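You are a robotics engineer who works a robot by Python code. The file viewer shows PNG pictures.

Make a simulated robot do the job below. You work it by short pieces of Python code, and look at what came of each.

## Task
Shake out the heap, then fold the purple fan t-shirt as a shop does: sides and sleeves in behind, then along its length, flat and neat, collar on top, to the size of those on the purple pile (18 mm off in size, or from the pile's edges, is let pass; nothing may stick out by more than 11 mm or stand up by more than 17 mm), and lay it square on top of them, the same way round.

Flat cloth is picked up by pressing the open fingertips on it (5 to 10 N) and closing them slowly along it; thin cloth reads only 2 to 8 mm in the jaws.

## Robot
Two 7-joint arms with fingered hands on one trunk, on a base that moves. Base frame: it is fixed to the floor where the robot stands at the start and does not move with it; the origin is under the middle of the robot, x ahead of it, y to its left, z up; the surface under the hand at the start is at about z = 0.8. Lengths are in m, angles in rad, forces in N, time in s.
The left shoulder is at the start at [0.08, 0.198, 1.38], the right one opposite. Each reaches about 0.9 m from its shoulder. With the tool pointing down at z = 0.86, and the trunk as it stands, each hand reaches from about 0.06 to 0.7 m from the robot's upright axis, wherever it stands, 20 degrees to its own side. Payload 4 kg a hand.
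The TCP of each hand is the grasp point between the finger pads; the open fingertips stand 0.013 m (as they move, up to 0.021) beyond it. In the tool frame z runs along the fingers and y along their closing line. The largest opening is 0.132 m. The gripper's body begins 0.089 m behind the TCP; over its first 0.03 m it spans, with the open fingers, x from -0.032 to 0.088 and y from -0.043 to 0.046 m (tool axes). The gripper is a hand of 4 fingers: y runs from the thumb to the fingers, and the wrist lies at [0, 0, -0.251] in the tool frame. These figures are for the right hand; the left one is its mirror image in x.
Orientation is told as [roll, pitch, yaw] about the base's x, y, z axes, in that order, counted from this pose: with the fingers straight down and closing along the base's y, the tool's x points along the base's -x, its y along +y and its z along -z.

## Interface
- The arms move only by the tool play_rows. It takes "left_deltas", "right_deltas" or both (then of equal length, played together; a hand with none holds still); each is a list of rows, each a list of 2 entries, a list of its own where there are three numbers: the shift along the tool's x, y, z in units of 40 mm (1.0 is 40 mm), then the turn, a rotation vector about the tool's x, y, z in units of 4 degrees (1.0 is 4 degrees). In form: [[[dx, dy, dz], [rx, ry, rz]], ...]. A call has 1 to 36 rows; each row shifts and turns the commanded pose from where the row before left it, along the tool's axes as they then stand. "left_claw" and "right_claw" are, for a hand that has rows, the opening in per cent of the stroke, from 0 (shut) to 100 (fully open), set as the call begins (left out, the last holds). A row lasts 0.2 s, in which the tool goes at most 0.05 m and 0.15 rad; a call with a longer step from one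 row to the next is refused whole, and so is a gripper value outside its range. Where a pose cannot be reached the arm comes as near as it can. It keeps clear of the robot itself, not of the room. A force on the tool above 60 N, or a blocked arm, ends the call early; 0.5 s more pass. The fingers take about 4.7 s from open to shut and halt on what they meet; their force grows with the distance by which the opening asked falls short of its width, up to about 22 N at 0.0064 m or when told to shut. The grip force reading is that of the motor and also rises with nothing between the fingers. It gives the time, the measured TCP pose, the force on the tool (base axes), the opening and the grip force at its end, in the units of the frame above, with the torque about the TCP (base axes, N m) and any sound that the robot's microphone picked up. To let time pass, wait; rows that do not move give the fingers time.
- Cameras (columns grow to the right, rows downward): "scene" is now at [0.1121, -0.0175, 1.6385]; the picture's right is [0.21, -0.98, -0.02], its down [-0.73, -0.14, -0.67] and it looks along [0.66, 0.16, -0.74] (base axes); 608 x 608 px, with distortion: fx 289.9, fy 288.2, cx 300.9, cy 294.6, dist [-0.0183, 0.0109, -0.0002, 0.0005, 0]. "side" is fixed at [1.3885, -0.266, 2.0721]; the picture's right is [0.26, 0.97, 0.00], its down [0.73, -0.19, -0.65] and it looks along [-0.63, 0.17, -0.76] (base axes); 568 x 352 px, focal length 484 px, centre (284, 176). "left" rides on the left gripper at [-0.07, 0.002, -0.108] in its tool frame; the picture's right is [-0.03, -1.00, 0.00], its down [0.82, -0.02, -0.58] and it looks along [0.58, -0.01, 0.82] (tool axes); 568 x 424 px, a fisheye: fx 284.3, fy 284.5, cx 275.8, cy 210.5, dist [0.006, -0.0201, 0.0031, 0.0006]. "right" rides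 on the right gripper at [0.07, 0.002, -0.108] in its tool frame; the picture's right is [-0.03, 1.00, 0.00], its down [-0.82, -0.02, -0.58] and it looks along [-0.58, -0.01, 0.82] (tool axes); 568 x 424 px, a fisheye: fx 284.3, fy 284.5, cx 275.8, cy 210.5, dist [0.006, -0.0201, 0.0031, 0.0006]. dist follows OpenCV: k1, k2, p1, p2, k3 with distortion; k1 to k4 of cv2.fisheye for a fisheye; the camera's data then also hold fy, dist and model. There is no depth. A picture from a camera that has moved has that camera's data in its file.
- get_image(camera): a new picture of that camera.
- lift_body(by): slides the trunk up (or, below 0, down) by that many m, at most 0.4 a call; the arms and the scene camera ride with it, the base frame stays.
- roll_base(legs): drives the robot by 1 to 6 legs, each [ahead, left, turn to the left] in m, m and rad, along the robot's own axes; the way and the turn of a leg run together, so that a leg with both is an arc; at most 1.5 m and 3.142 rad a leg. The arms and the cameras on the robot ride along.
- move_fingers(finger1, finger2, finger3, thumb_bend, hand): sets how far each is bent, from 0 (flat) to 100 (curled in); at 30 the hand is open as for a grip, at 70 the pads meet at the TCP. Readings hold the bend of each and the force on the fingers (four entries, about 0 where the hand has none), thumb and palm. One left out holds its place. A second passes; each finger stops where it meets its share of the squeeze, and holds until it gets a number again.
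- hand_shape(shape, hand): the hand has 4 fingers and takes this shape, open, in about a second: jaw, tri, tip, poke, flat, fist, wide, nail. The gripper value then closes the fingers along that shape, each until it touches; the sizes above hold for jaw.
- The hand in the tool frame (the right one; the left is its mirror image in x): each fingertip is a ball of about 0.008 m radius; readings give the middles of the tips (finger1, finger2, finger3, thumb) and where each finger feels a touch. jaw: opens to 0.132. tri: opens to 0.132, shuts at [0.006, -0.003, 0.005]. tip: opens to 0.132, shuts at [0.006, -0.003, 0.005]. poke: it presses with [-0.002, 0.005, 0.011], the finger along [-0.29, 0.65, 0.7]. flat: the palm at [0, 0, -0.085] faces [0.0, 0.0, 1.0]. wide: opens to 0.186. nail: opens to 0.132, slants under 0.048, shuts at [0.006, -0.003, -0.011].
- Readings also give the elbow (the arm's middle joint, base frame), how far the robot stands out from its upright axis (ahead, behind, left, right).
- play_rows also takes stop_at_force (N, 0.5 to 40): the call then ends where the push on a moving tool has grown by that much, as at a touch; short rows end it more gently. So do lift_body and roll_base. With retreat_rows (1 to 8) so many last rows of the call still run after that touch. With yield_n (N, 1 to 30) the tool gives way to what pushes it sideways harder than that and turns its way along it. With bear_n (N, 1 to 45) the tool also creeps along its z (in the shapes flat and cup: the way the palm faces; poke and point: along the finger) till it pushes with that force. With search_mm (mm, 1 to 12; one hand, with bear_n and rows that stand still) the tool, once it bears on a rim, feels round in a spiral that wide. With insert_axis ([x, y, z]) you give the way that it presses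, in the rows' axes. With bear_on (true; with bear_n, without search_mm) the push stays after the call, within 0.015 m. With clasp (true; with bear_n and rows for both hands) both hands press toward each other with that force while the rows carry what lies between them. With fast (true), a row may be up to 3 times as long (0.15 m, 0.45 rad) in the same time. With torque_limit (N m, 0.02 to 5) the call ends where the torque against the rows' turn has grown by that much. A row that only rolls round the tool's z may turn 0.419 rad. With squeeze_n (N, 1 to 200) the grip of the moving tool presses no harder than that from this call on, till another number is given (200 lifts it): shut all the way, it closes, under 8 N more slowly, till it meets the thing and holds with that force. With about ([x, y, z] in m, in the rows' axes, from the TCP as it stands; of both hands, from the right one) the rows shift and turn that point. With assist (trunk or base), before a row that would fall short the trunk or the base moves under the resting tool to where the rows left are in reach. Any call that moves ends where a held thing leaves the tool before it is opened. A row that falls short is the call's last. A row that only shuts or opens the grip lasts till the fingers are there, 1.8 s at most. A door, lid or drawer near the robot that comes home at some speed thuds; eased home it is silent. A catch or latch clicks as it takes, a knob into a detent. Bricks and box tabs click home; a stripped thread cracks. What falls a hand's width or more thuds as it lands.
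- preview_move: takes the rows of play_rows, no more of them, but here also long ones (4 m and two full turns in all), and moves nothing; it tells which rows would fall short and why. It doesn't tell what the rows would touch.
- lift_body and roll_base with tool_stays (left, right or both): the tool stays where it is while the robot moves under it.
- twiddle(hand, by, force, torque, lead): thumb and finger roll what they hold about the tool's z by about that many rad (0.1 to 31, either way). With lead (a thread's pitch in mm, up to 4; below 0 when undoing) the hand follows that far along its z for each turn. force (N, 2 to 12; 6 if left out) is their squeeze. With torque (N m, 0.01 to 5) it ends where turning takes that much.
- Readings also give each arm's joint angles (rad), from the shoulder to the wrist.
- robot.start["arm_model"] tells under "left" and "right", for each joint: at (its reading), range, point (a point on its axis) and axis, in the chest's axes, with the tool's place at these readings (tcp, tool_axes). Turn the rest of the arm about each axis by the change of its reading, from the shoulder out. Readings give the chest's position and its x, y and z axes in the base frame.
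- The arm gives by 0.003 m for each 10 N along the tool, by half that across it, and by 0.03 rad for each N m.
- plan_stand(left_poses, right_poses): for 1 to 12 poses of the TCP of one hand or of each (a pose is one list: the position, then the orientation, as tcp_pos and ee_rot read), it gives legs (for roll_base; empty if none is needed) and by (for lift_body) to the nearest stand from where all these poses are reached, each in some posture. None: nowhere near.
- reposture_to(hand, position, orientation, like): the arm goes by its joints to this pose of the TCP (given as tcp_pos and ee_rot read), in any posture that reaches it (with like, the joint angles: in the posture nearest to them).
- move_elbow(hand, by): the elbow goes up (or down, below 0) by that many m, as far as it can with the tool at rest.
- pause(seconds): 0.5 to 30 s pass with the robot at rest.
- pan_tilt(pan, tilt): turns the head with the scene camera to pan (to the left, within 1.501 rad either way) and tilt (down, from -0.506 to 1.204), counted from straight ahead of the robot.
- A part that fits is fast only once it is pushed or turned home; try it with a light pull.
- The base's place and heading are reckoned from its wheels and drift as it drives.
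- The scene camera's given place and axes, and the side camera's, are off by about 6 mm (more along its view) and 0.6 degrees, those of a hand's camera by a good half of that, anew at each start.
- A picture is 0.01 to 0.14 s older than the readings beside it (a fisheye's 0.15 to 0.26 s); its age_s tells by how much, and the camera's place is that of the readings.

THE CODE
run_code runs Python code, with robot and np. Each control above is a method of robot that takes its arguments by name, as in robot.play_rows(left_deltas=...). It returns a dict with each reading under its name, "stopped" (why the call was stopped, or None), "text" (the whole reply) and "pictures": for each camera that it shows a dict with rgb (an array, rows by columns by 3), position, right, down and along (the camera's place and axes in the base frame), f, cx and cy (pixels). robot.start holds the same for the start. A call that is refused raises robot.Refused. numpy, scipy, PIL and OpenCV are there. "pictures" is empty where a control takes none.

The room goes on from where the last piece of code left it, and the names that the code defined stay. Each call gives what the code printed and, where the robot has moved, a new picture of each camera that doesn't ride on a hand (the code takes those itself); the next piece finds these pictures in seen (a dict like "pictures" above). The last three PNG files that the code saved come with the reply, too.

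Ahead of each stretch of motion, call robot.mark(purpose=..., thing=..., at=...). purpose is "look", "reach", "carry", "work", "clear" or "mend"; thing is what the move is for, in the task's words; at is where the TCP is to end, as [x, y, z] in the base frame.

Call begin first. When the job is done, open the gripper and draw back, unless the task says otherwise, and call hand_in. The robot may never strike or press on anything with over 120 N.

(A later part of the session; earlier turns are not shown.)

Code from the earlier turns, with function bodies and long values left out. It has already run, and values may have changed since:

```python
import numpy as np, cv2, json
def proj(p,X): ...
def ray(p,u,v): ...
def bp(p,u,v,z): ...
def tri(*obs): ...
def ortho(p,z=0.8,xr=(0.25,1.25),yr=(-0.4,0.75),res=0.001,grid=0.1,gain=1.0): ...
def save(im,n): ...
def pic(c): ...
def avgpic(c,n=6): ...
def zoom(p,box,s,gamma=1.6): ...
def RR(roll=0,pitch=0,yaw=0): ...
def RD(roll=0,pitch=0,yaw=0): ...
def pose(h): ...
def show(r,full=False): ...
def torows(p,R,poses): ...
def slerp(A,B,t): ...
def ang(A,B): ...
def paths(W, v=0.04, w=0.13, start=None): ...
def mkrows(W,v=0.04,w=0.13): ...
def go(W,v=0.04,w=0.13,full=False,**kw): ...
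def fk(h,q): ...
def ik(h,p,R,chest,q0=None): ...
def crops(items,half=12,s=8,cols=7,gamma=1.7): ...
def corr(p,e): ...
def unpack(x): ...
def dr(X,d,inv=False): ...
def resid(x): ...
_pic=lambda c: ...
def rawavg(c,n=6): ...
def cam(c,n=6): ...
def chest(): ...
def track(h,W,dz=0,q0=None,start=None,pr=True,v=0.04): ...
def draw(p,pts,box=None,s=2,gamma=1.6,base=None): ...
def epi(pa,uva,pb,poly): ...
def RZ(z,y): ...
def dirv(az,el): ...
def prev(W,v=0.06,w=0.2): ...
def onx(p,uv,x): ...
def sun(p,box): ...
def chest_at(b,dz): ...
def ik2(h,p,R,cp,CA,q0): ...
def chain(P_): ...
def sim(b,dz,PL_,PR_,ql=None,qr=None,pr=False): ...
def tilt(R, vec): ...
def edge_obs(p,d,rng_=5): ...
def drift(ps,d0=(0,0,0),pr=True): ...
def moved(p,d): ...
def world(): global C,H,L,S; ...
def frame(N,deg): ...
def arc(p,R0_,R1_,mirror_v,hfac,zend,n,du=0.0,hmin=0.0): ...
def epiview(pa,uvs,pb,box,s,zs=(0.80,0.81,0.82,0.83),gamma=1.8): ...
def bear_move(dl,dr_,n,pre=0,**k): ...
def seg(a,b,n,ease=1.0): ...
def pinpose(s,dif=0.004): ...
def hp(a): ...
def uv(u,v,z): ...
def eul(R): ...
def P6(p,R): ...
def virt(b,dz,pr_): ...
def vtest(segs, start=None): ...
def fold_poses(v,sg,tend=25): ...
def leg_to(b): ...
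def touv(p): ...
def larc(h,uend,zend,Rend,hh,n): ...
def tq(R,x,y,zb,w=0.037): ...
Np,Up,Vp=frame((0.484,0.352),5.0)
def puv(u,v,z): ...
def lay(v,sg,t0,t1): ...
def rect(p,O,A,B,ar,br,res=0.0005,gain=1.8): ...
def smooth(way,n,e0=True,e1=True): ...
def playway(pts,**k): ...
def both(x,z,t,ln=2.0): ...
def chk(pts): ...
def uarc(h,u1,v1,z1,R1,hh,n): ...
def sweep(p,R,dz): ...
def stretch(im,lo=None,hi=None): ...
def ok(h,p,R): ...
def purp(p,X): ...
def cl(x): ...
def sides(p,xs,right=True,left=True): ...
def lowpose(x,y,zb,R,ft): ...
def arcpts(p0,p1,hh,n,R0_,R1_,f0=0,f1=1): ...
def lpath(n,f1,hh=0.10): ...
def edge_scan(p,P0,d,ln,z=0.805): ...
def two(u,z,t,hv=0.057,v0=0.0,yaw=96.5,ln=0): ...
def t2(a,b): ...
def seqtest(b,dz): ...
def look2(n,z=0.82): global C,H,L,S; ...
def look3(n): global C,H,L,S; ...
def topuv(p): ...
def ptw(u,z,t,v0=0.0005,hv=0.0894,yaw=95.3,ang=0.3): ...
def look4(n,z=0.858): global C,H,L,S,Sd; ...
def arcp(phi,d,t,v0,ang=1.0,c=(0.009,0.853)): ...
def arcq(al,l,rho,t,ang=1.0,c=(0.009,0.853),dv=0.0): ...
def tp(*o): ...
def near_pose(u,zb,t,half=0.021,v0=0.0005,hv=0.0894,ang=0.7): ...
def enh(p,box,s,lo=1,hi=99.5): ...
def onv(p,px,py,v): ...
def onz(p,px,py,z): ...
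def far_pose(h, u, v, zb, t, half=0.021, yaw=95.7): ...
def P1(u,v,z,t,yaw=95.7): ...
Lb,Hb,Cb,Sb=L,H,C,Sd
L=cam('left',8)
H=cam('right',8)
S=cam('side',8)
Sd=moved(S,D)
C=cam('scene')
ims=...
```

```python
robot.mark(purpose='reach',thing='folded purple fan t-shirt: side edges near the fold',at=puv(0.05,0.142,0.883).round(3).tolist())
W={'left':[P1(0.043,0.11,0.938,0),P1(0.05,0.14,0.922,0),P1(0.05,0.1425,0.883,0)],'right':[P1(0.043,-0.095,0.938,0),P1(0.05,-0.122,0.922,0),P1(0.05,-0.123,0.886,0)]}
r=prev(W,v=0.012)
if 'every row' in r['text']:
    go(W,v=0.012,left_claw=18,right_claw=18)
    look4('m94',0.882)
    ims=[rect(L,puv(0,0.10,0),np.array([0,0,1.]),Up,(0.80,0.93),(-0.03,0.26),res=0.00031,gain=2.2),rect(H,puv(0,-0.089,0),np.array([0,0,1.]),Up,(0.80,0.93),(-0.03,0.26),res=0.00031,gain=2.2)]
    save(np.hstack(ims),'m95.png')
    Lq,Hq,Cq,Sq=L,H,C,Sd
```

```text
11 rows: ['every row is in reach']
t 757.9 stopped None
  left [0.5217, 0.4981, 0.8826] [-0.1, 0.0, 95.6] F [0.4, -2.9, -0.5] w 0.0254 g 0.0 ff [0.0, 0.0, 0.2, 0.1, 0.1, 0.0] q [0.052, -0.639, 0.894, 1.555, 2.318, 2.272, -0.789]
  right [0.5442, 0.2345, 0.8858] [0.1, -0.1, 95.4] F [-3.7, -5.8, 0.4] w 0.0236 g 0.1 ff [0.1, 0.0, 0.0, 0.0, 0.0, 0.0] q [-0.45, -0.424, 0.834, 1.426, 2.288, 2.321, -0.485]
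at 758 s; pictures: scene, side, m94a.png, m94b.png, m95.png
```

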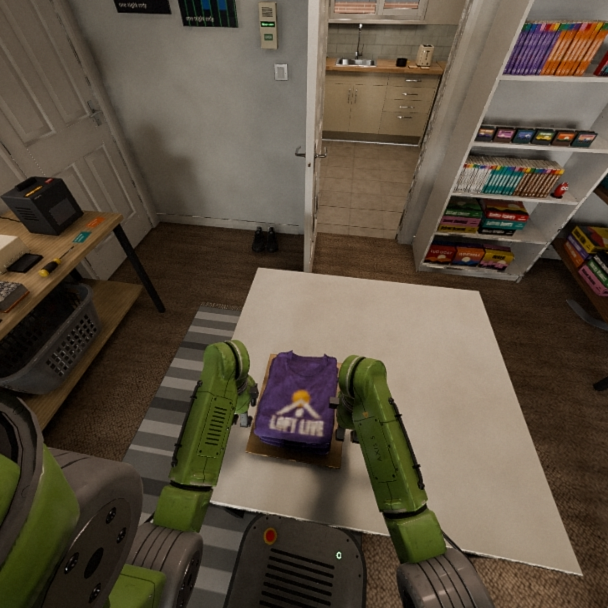

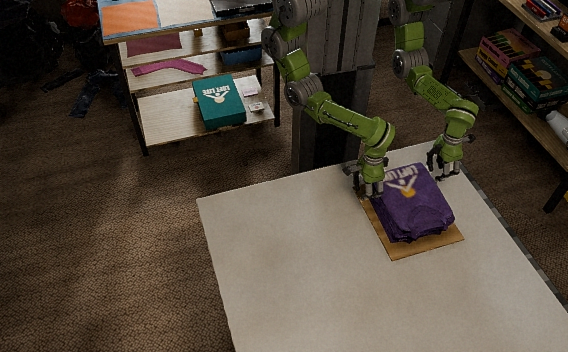

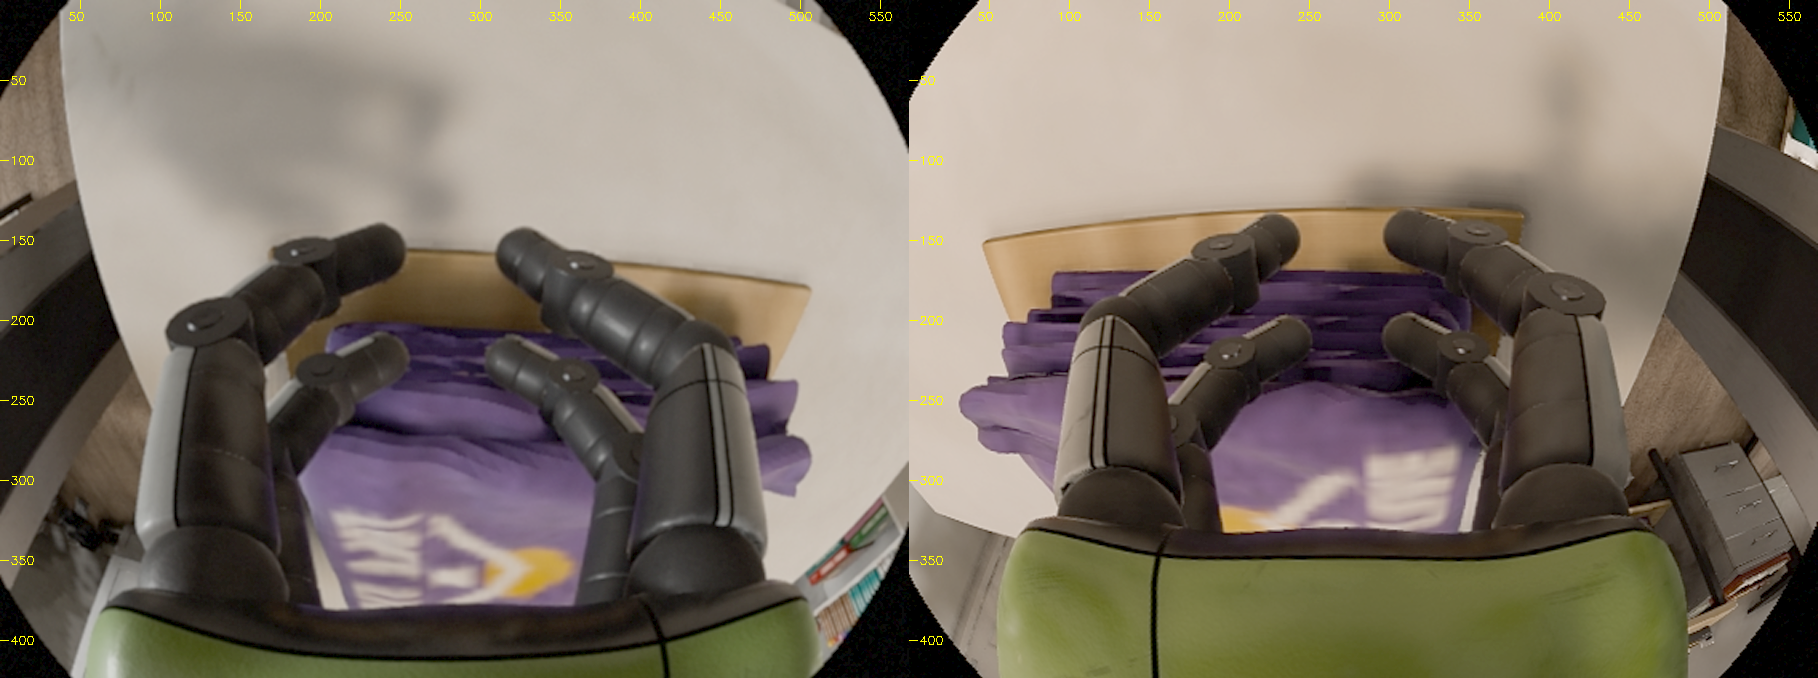

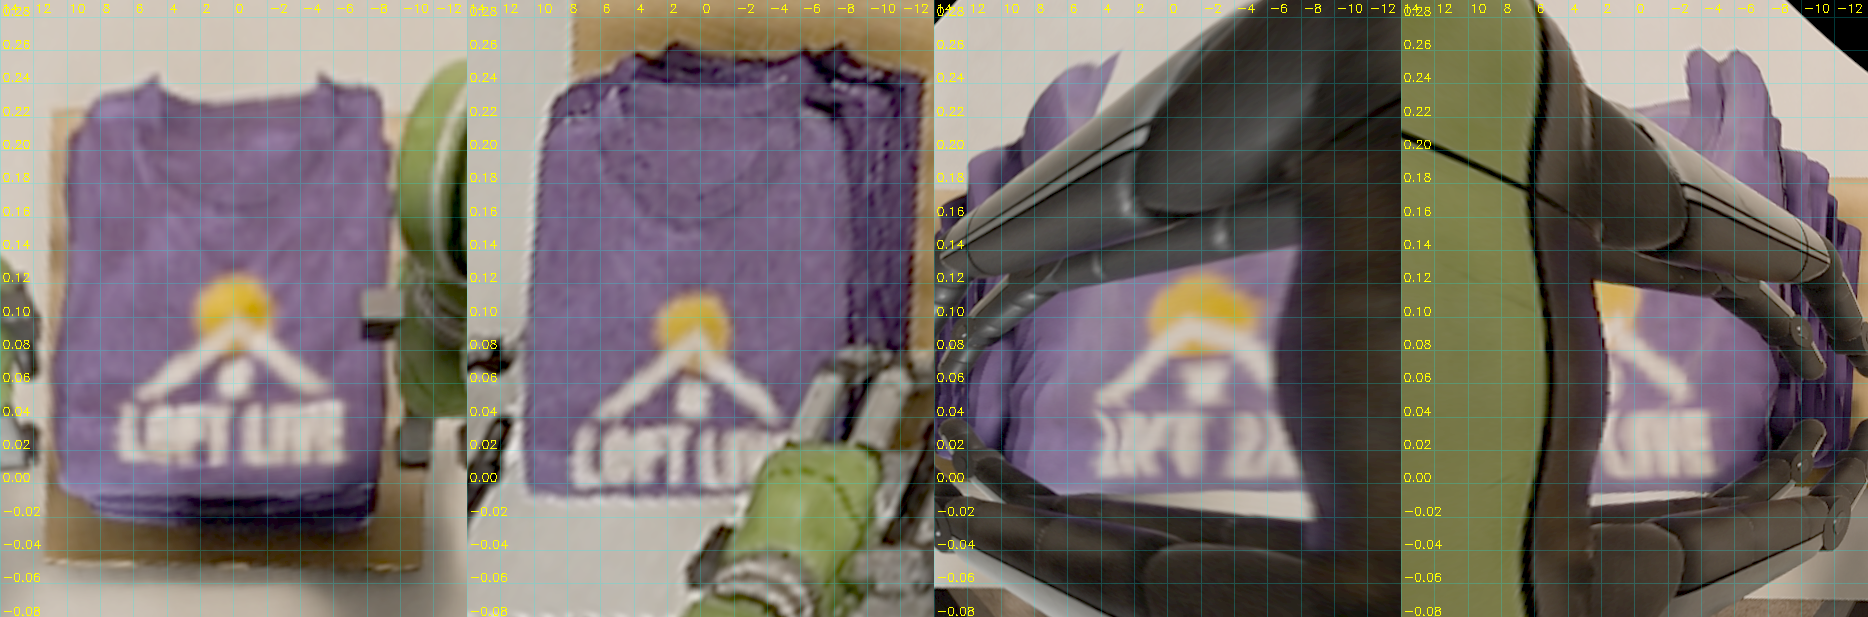

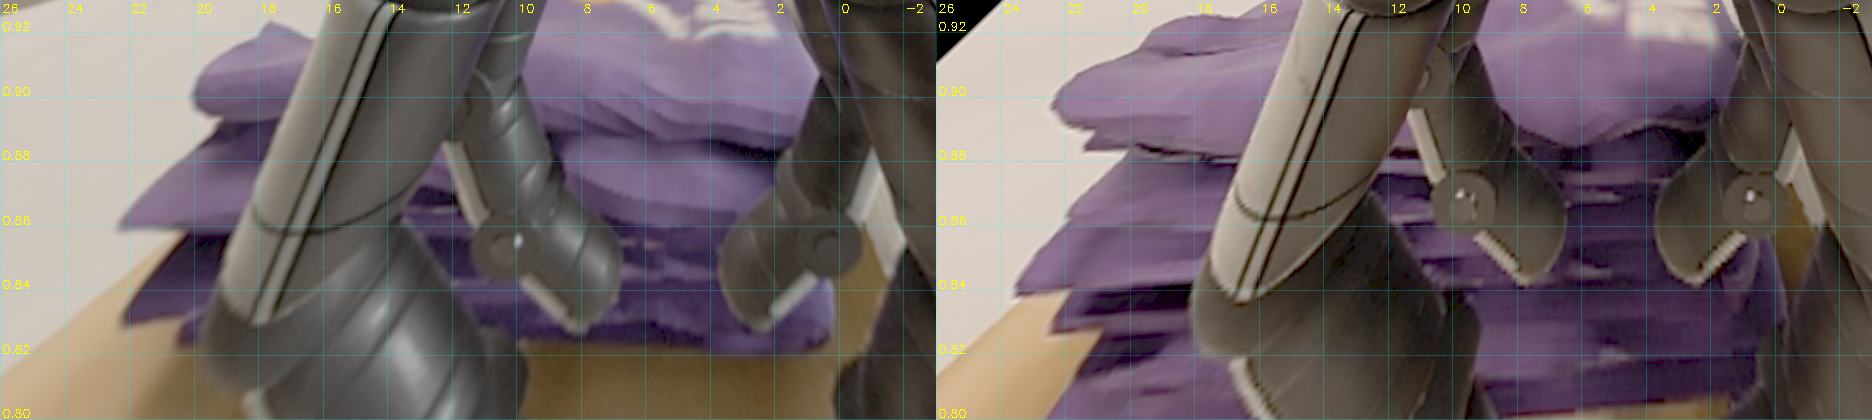

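```python
robot.mark(purpose='work',thing='folded purple fan t-shirt: square the side edges',at=puv(0.05,0.128,0.888).round(3).tolist())
W={'left':[P1(0.05,0.137,0.8815,0),P1(0.05,0.1275,0.888,0)],'right':[P1(0.05,-0.1175,0.8855,0),P1(0.05,-0.1175,0.8855,0)]}
go(W,v=0.002)
L1=cam('left',3);H1=cam('right',3);C1=cam('scene',3)
robot.mark(purpose='clear',thing='folded purple fan t-shirt',at=puv(0.04,0.11,0.95).round(3).tolist())
W={'left':[P1(0.05,0.136,0.891,0),P1(0.05,0.138,0.92,0),P1(0.04,0.11,0.95,0)],'right':[P1(0.05,-0.124,0.888,0),P1(0.05,-0.125,0.92,0),P1(0.04,-0.10,0.95,0)]}
go(W,v=0.01)
look4('m96',0.895)
ims=[rect(p,puv(0,0,0.89),Up,Vp,(-0.03,0.27),(-0.125,0.135),res=0.00045,gain=2.0) for p in (Cq,C1,C)]
save(np.hstack(ims),'m97.png')
```

```text
t 760.2 stopped None
  left [0.5227, 0.4835, 0.8876] [-0.1, 0.0, 95.6] F [0.4, -2.1, -1.0] w 0.0254 g 0.0 ff [0.0, 0.0, 0.0, 0.0, 0.0, 0.0] q [0.0, -0.641, 0.902, 1.564, 2.302, 2.297, -0.754]
  right [0.5441, 0.239, 0.8859] [0.1, -0.1, 95.9] F [-5.0, -5.3, 0.2] w 0.0236 g 0.0 ff [0.0, 0.0, 0.0, 0.0, 0.0, 0.1] q [-0.461, -0.415, 0.833, 1.419, 2.288, 2.323, -0.483]
t 762.5 stopped None
  left [0.5138, 0.4648, 0.9503] [0.4, 0.0, 95.6] F [0.7, -2.6, -0.5] w 0.0254 g 0.1 ff [0.1, 0.1, 0.0, 0.0, 0.0, 0.0] q [-0.068, -0.763, 1.143, 1.573, 2.105, 2.567, -0.885]
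  right [0.532, 0.2565, 0.9498] [-0.2, 0.1, 95.8] F [-4.1, -5.5, -1.4] w 0.0236 g 0.2 ff [0.0, 0.1, 0.0, 0.0, 0.1, 0.1] q [-0.529, -0.506, 1.07, 1.407, 2.086, 2.585, -0.614]
at 763 s; pictures: scene, side, m96a.png, m96b.png, m97.png
```

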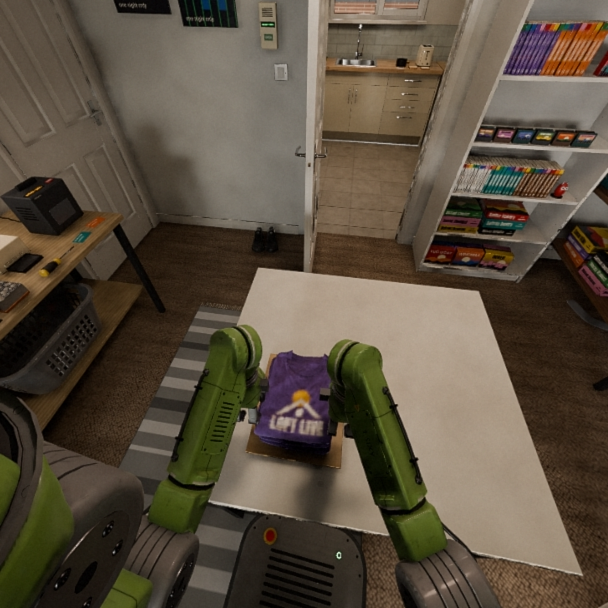

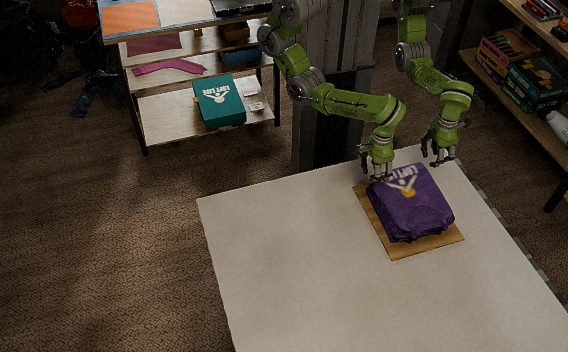

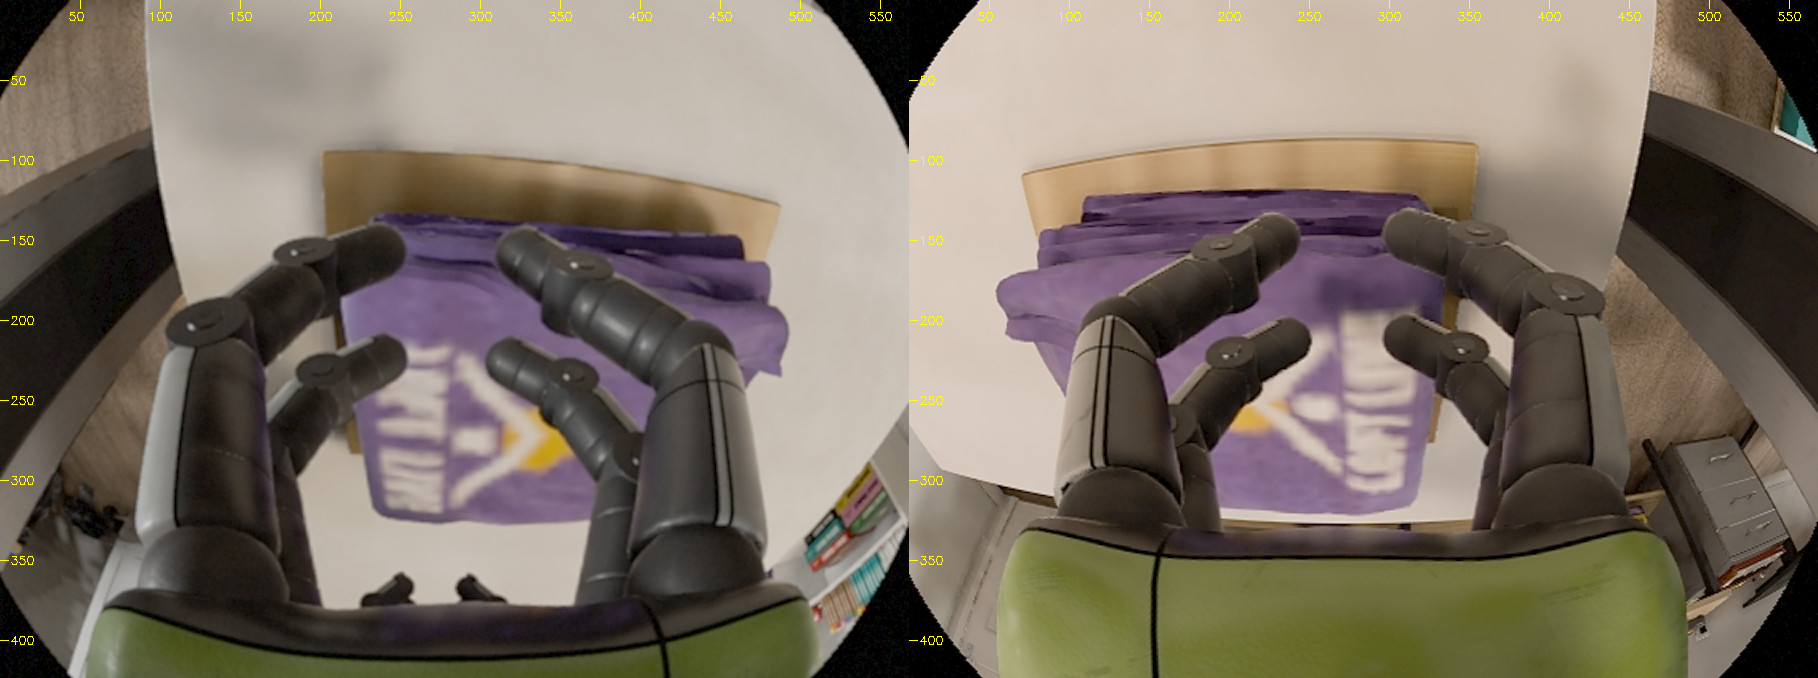

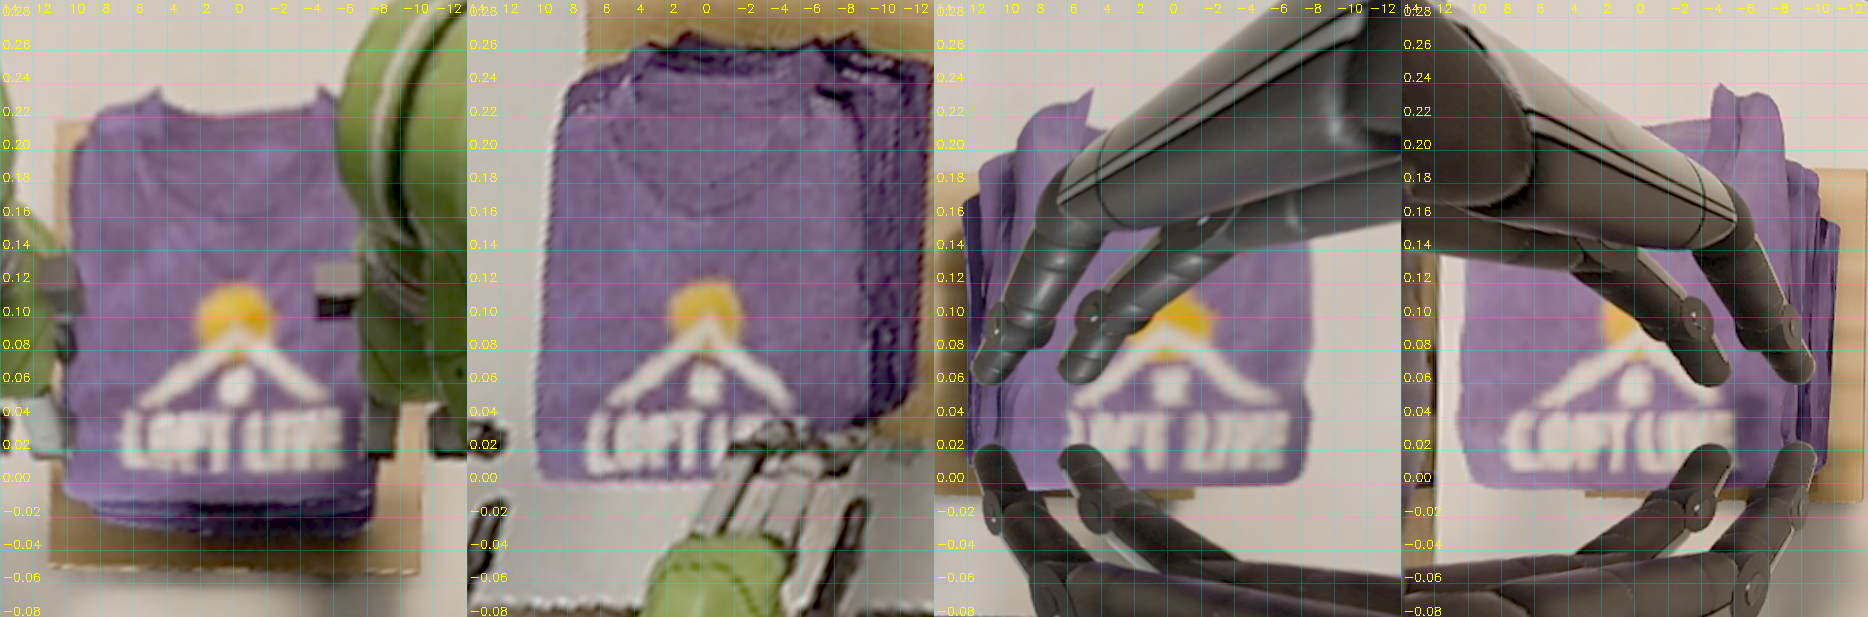

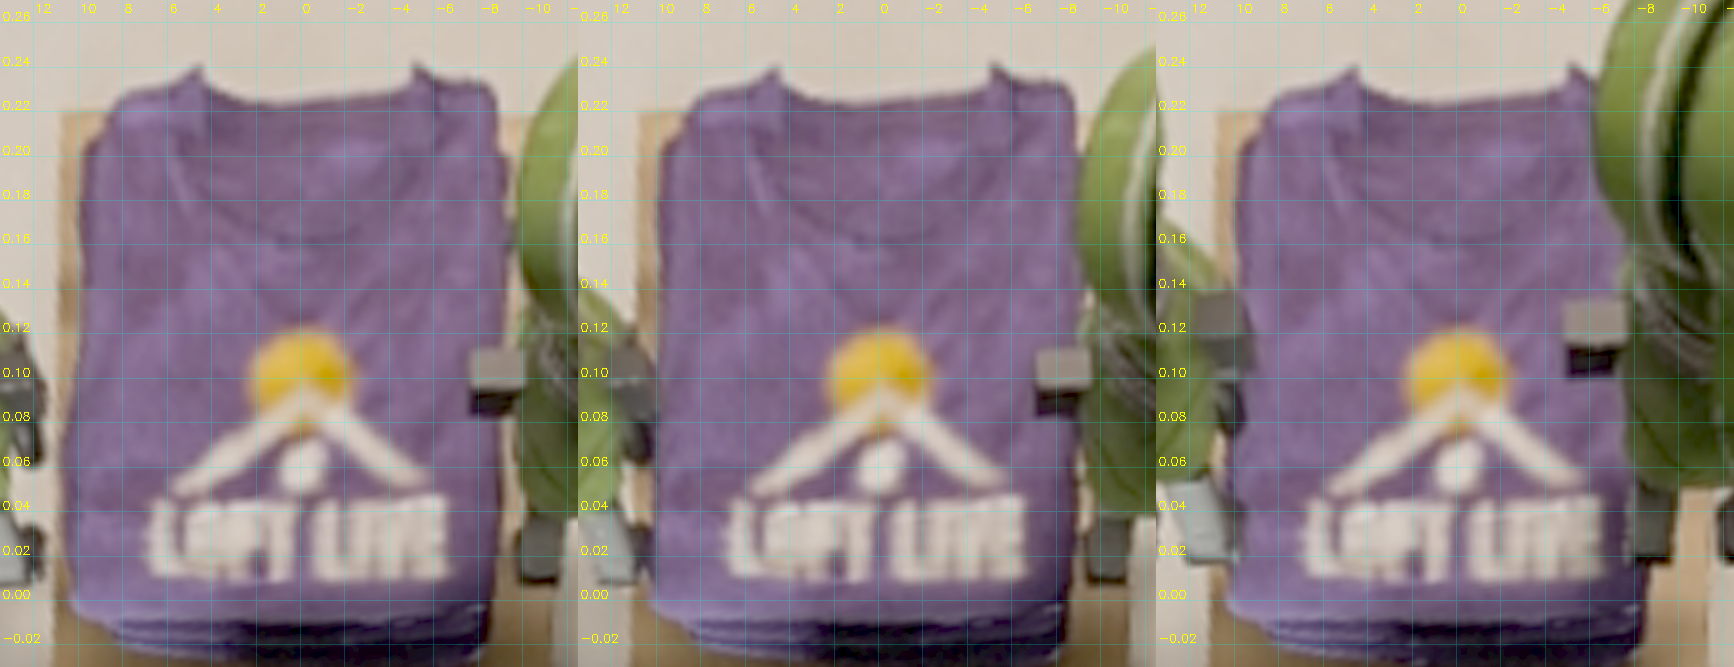

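```python
print(pose('left')[0],pose('right')[0])
W={'left':[P1(0.02,0.20,1.01,6),P1(-0.05,0.26,1.04,12)],'right':[P1(0.02,-0.20,1.01,6),P1(-0.05,-0.26,1.04,12)]}
r=prev(W); print(r['text'][:600])
```

```text
[0.5138 0.4648 0.9503] [0.532  0.2565 0.9498]
4 rows: ["left hand would fall short: row 2, 3, 4 (row 2: the arm would meet the robot's body; short by 0.053 m and 0.052 rad; the last pose is in reach with the trunk moved by 0.05 m; with assist the robot looks for a place from which the "]
left hand would fall short: row 2, 3, 4 (row 2: the arm would meet the robot's body; short by 0.053 m and 0.052 rad; the last pose is in reach with the trunk moved by 0.05 m; with assist the robot looks for a place from which the rows are in reach)
left fingertips at the last pose, as now bent (base frame): [[0.391, 0.622, 1.03], [0.394, 0.586, 1.03], [0.433, 0.59, 1.039], [0.43, 0.626, 1.039]]
right fingertips at the last pose, as now bent (base frame): [[0.44, 0.069, 1.031], [0.436, 0.104, 1.031], [0.475, 0.108, 1.038], [0.479, 0.073, 1.04]]
at 763 s; pictures: scene, side
```

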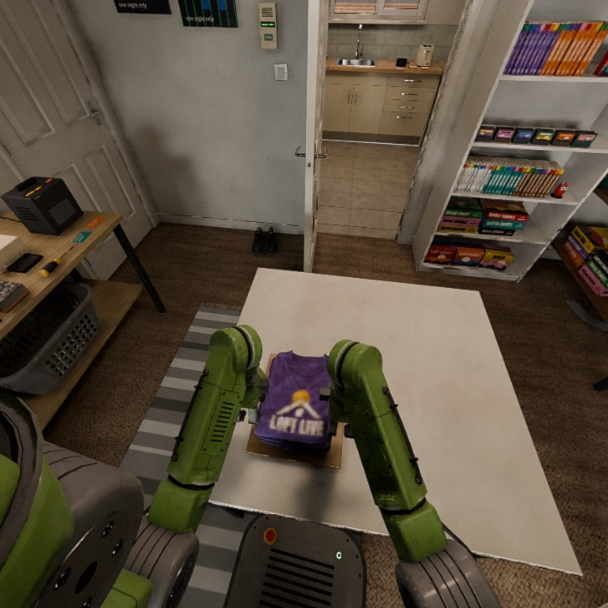

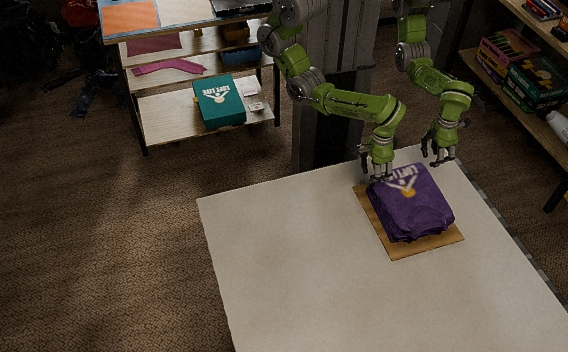

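```python
look4('f0',0.885)
save(np.hstack([zoom(C,(235,335,355,470),5,1.8),zoom(S,(345,140,480,275),5,1.8)]),'f0c.png')
for W in [
 {'left':[P1(0.04,0.19,0.99,0),P1(0.04,0.26,1.00,0)],'right':[P1(0.04,-0.19,0.99,0),P1(0.04,-0.26,1.00,0)]},
 {'left':[P1(0.04,0.19,0.99,8),P1(0.04,0.26,1.02,20)],'right':[P1(0.04,-0.19,0.99,8),P1(0.04,-0.26,1.02,20)]},
 {'left':[P1(0.05,0.18,0.99,10),P1(0.06,0.25,1.04,25)],'right':[P1(0.05,-0.18,0.99,10),P1(0.06,-0.25,1.04,25)]},
]:
    r=prev(W)
```

```text
4 rows: ["left hand would fall short: row 2, 3, 4 (row 2: the arm would meet the robot's body; short by 0.035 m and 0.0 rad; the last pose is in reach with the trunk moved by 0.05 m; with assist the robot looks for a place from which the ro"]
4 rows: ["left hand would fall short: row 2 (row 2: the arm would meet the robot's body; short by 0.036 m and 0.052 rad; another posture of the arm reaches the last pose; with assist the robot looks for a place from which the rows are in re"]
4 rows: ["left hand would fall short: row 2 (row 2: the arm would meet the robot's body; short by 0.025 m and 0.052 rad; another posture of the arm reaches the last pose; with assist the robot looks for a place from which the rows are in re"]
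at 763 s; pictures: scene, side, f0a.png, f0b.png, f0c.png
```

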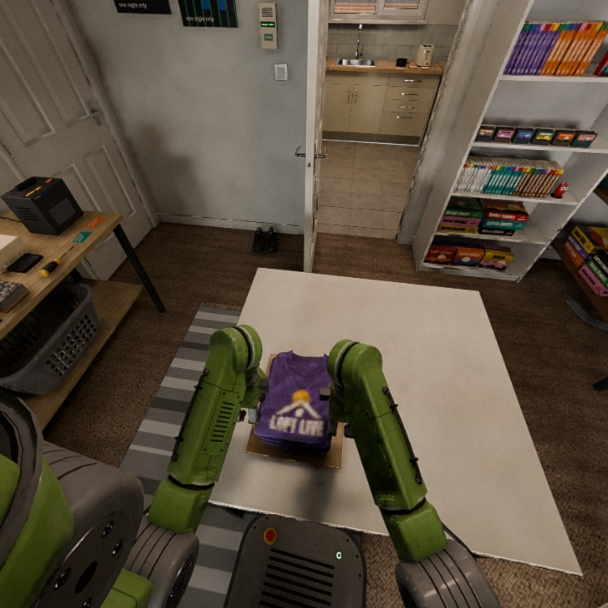

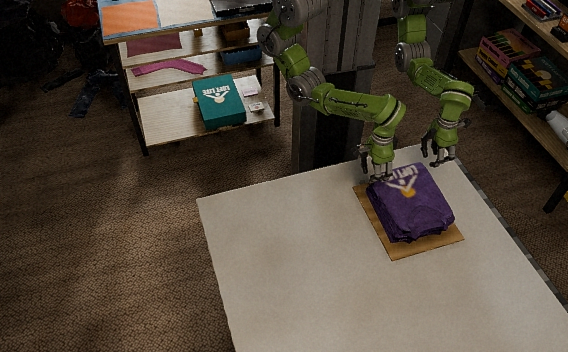

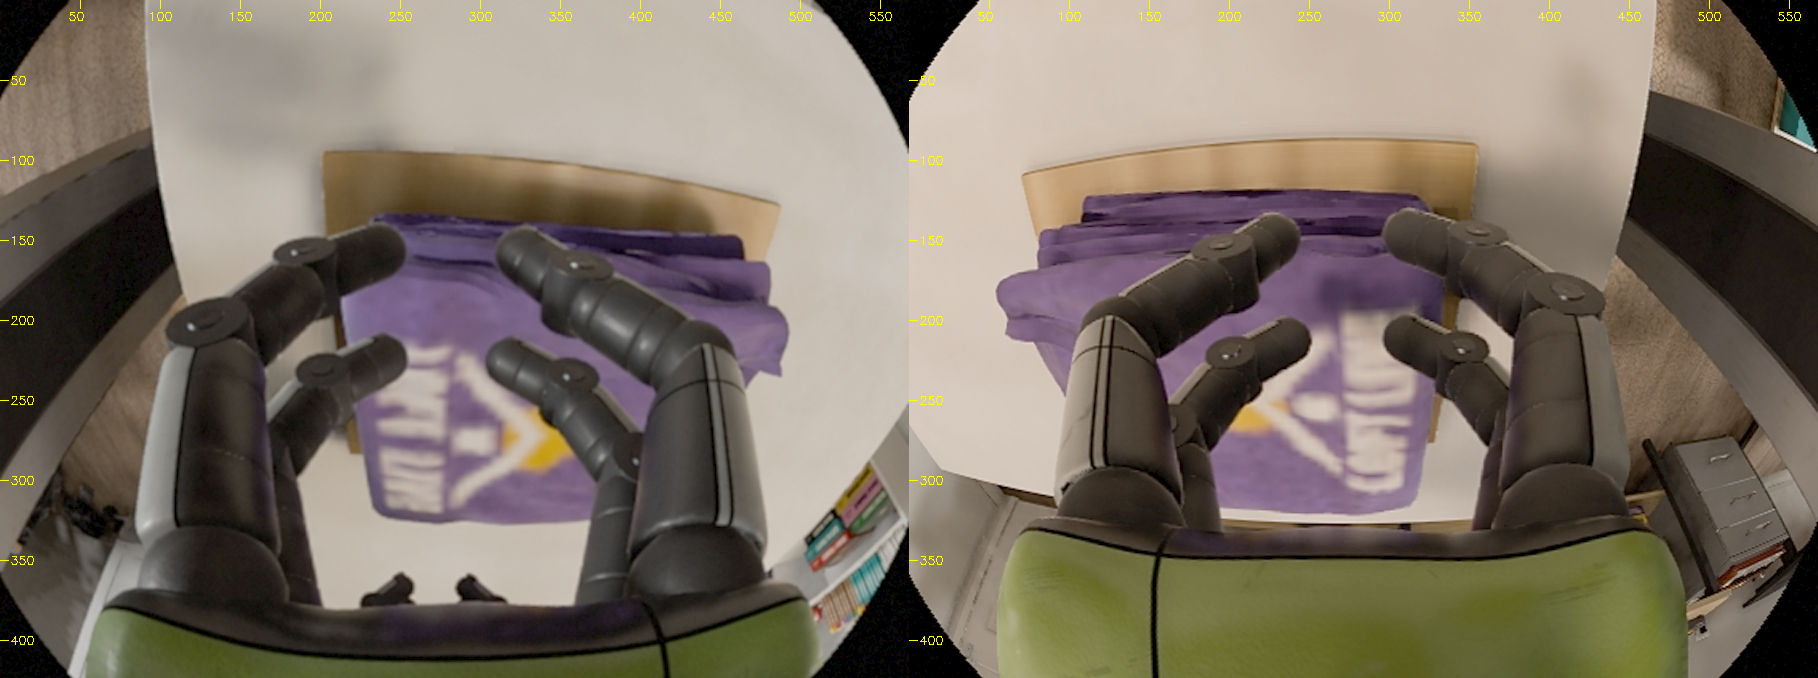

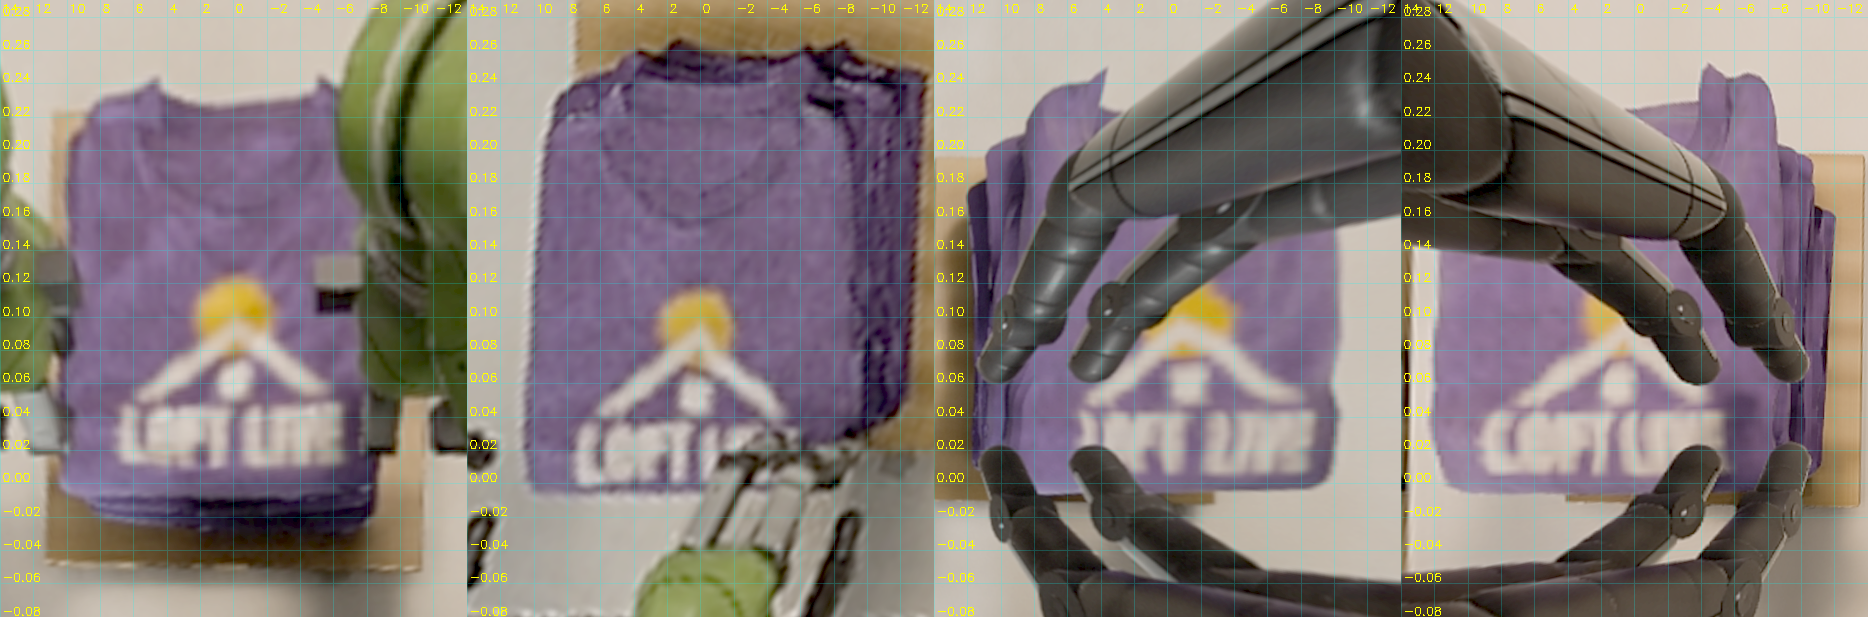

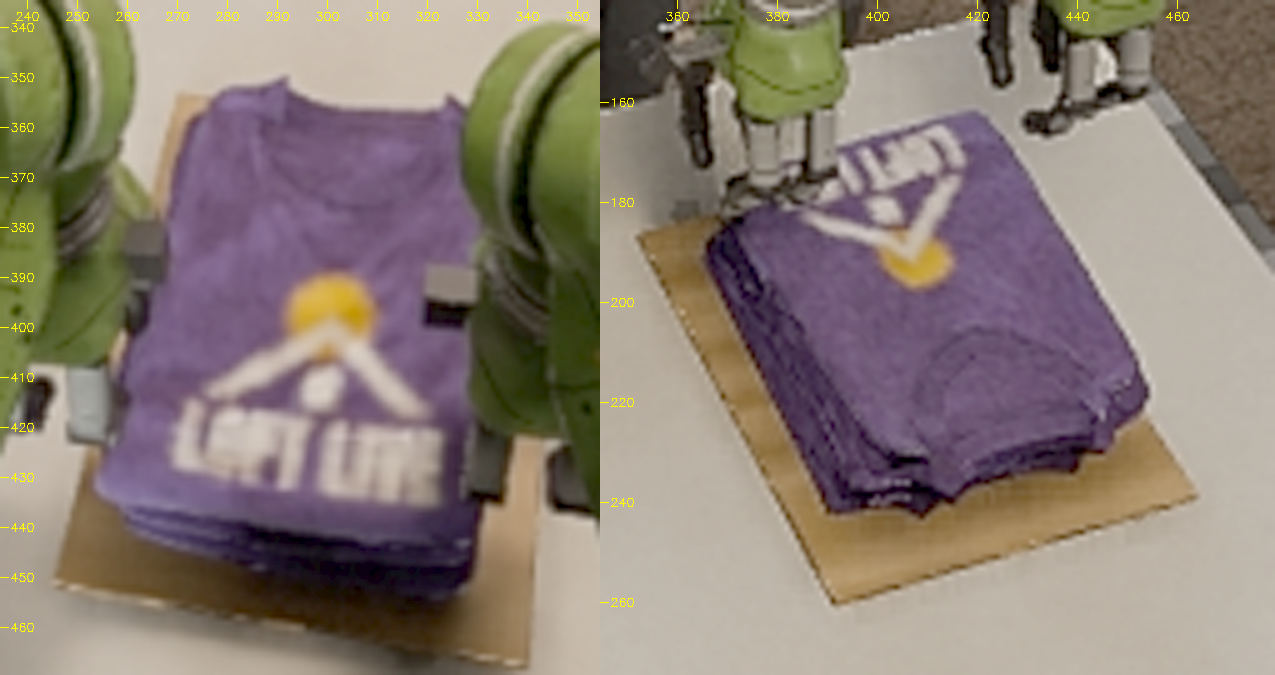

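```python
for W in [
 {'left':[P1(0.09,0.18,0.98,8),P1(0.10,0.27,1.02,18)],'right':[P1(0.09,-0.18,0.98,8),P1(0.10,-0.27,1.02,18)]},
 {'left':[P1(0.07,0.17,0.97,12),P1(0.06,0.28,1.00,22)],'right':[P1(0.07,-0.17,0.97,12),P1(0.06,-0.28,1.00,22)]},
 {'left':[P1(0.08,0.20,0.97,14),P1(0.08,0.30,1.00,25)],'right':[P1(0.08,-0.20,0.97,14),P1(0.08,-0.30,1.00,25)]},
]:
    r=prev(W,0.04,0.13)
```

```text
6 rows: ['every row is in reach']
5 rows: ['every row is in reach']
6 rows: ['every row is in reach']
at 763 s; pictures: scene, side
```

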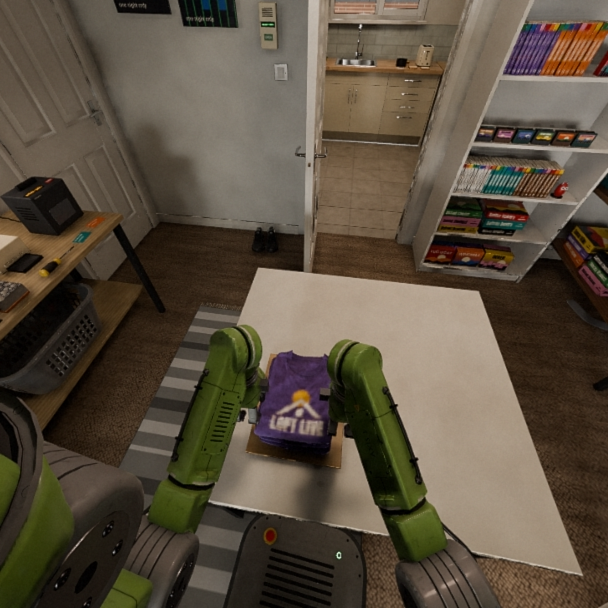

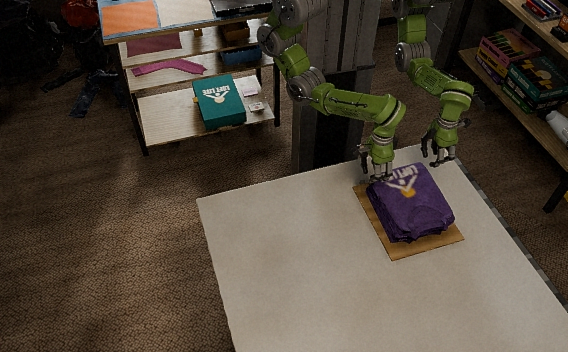

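```python
W={'left':[P1(0.09,0.18,0.98,8),P1(0.10,0.27,1.02,18)],'right':[P1(0.09,-0.18,0.98,8),P1(0.10,-0.27,1.02,18)]}
robot.mark(purpose='clear',thing='purple fan t-shirt',at=[float(x) for x in W['left'][-1][0]])
r=go(W,0.03,left_claw=80,right_claw=80)
look4('f1',0.885)
save(np.hstack([zoom(C,(235,335,355,470),5,1.8),zoom(S,(345,140,480,275),5,1.8)]),'f1c.png')
```

```text
t 764.9 stopped None
  left [0.5589, 0.6299, 1.0203] [-18.1, 0.4, 95.6] F [0.0, -3.7, 0.3] w 0.1042 g 0.0 ff [0.1, 0.1, 0.0, 0.1, 0.1, 0.1] q [0.525, -0.654, 1.143, 1.679, 2.375, 2.402, -1.285]
  right [0.607, 0.0913, 1.0205] [-17.8, 0.2, 95.8] F [-4.3, -5.1, -0.1] w 0.1046 g 0.0 ff [0.0, 0.0, 0.0, 0.0, 0.0, 0.0] q [0.014, -0.627, 1.127, 1.672, 2.279, 2.374, -0.981]
at 765 s; pictures: scene, side, f1a.png, f1b.png, f1c.png
```

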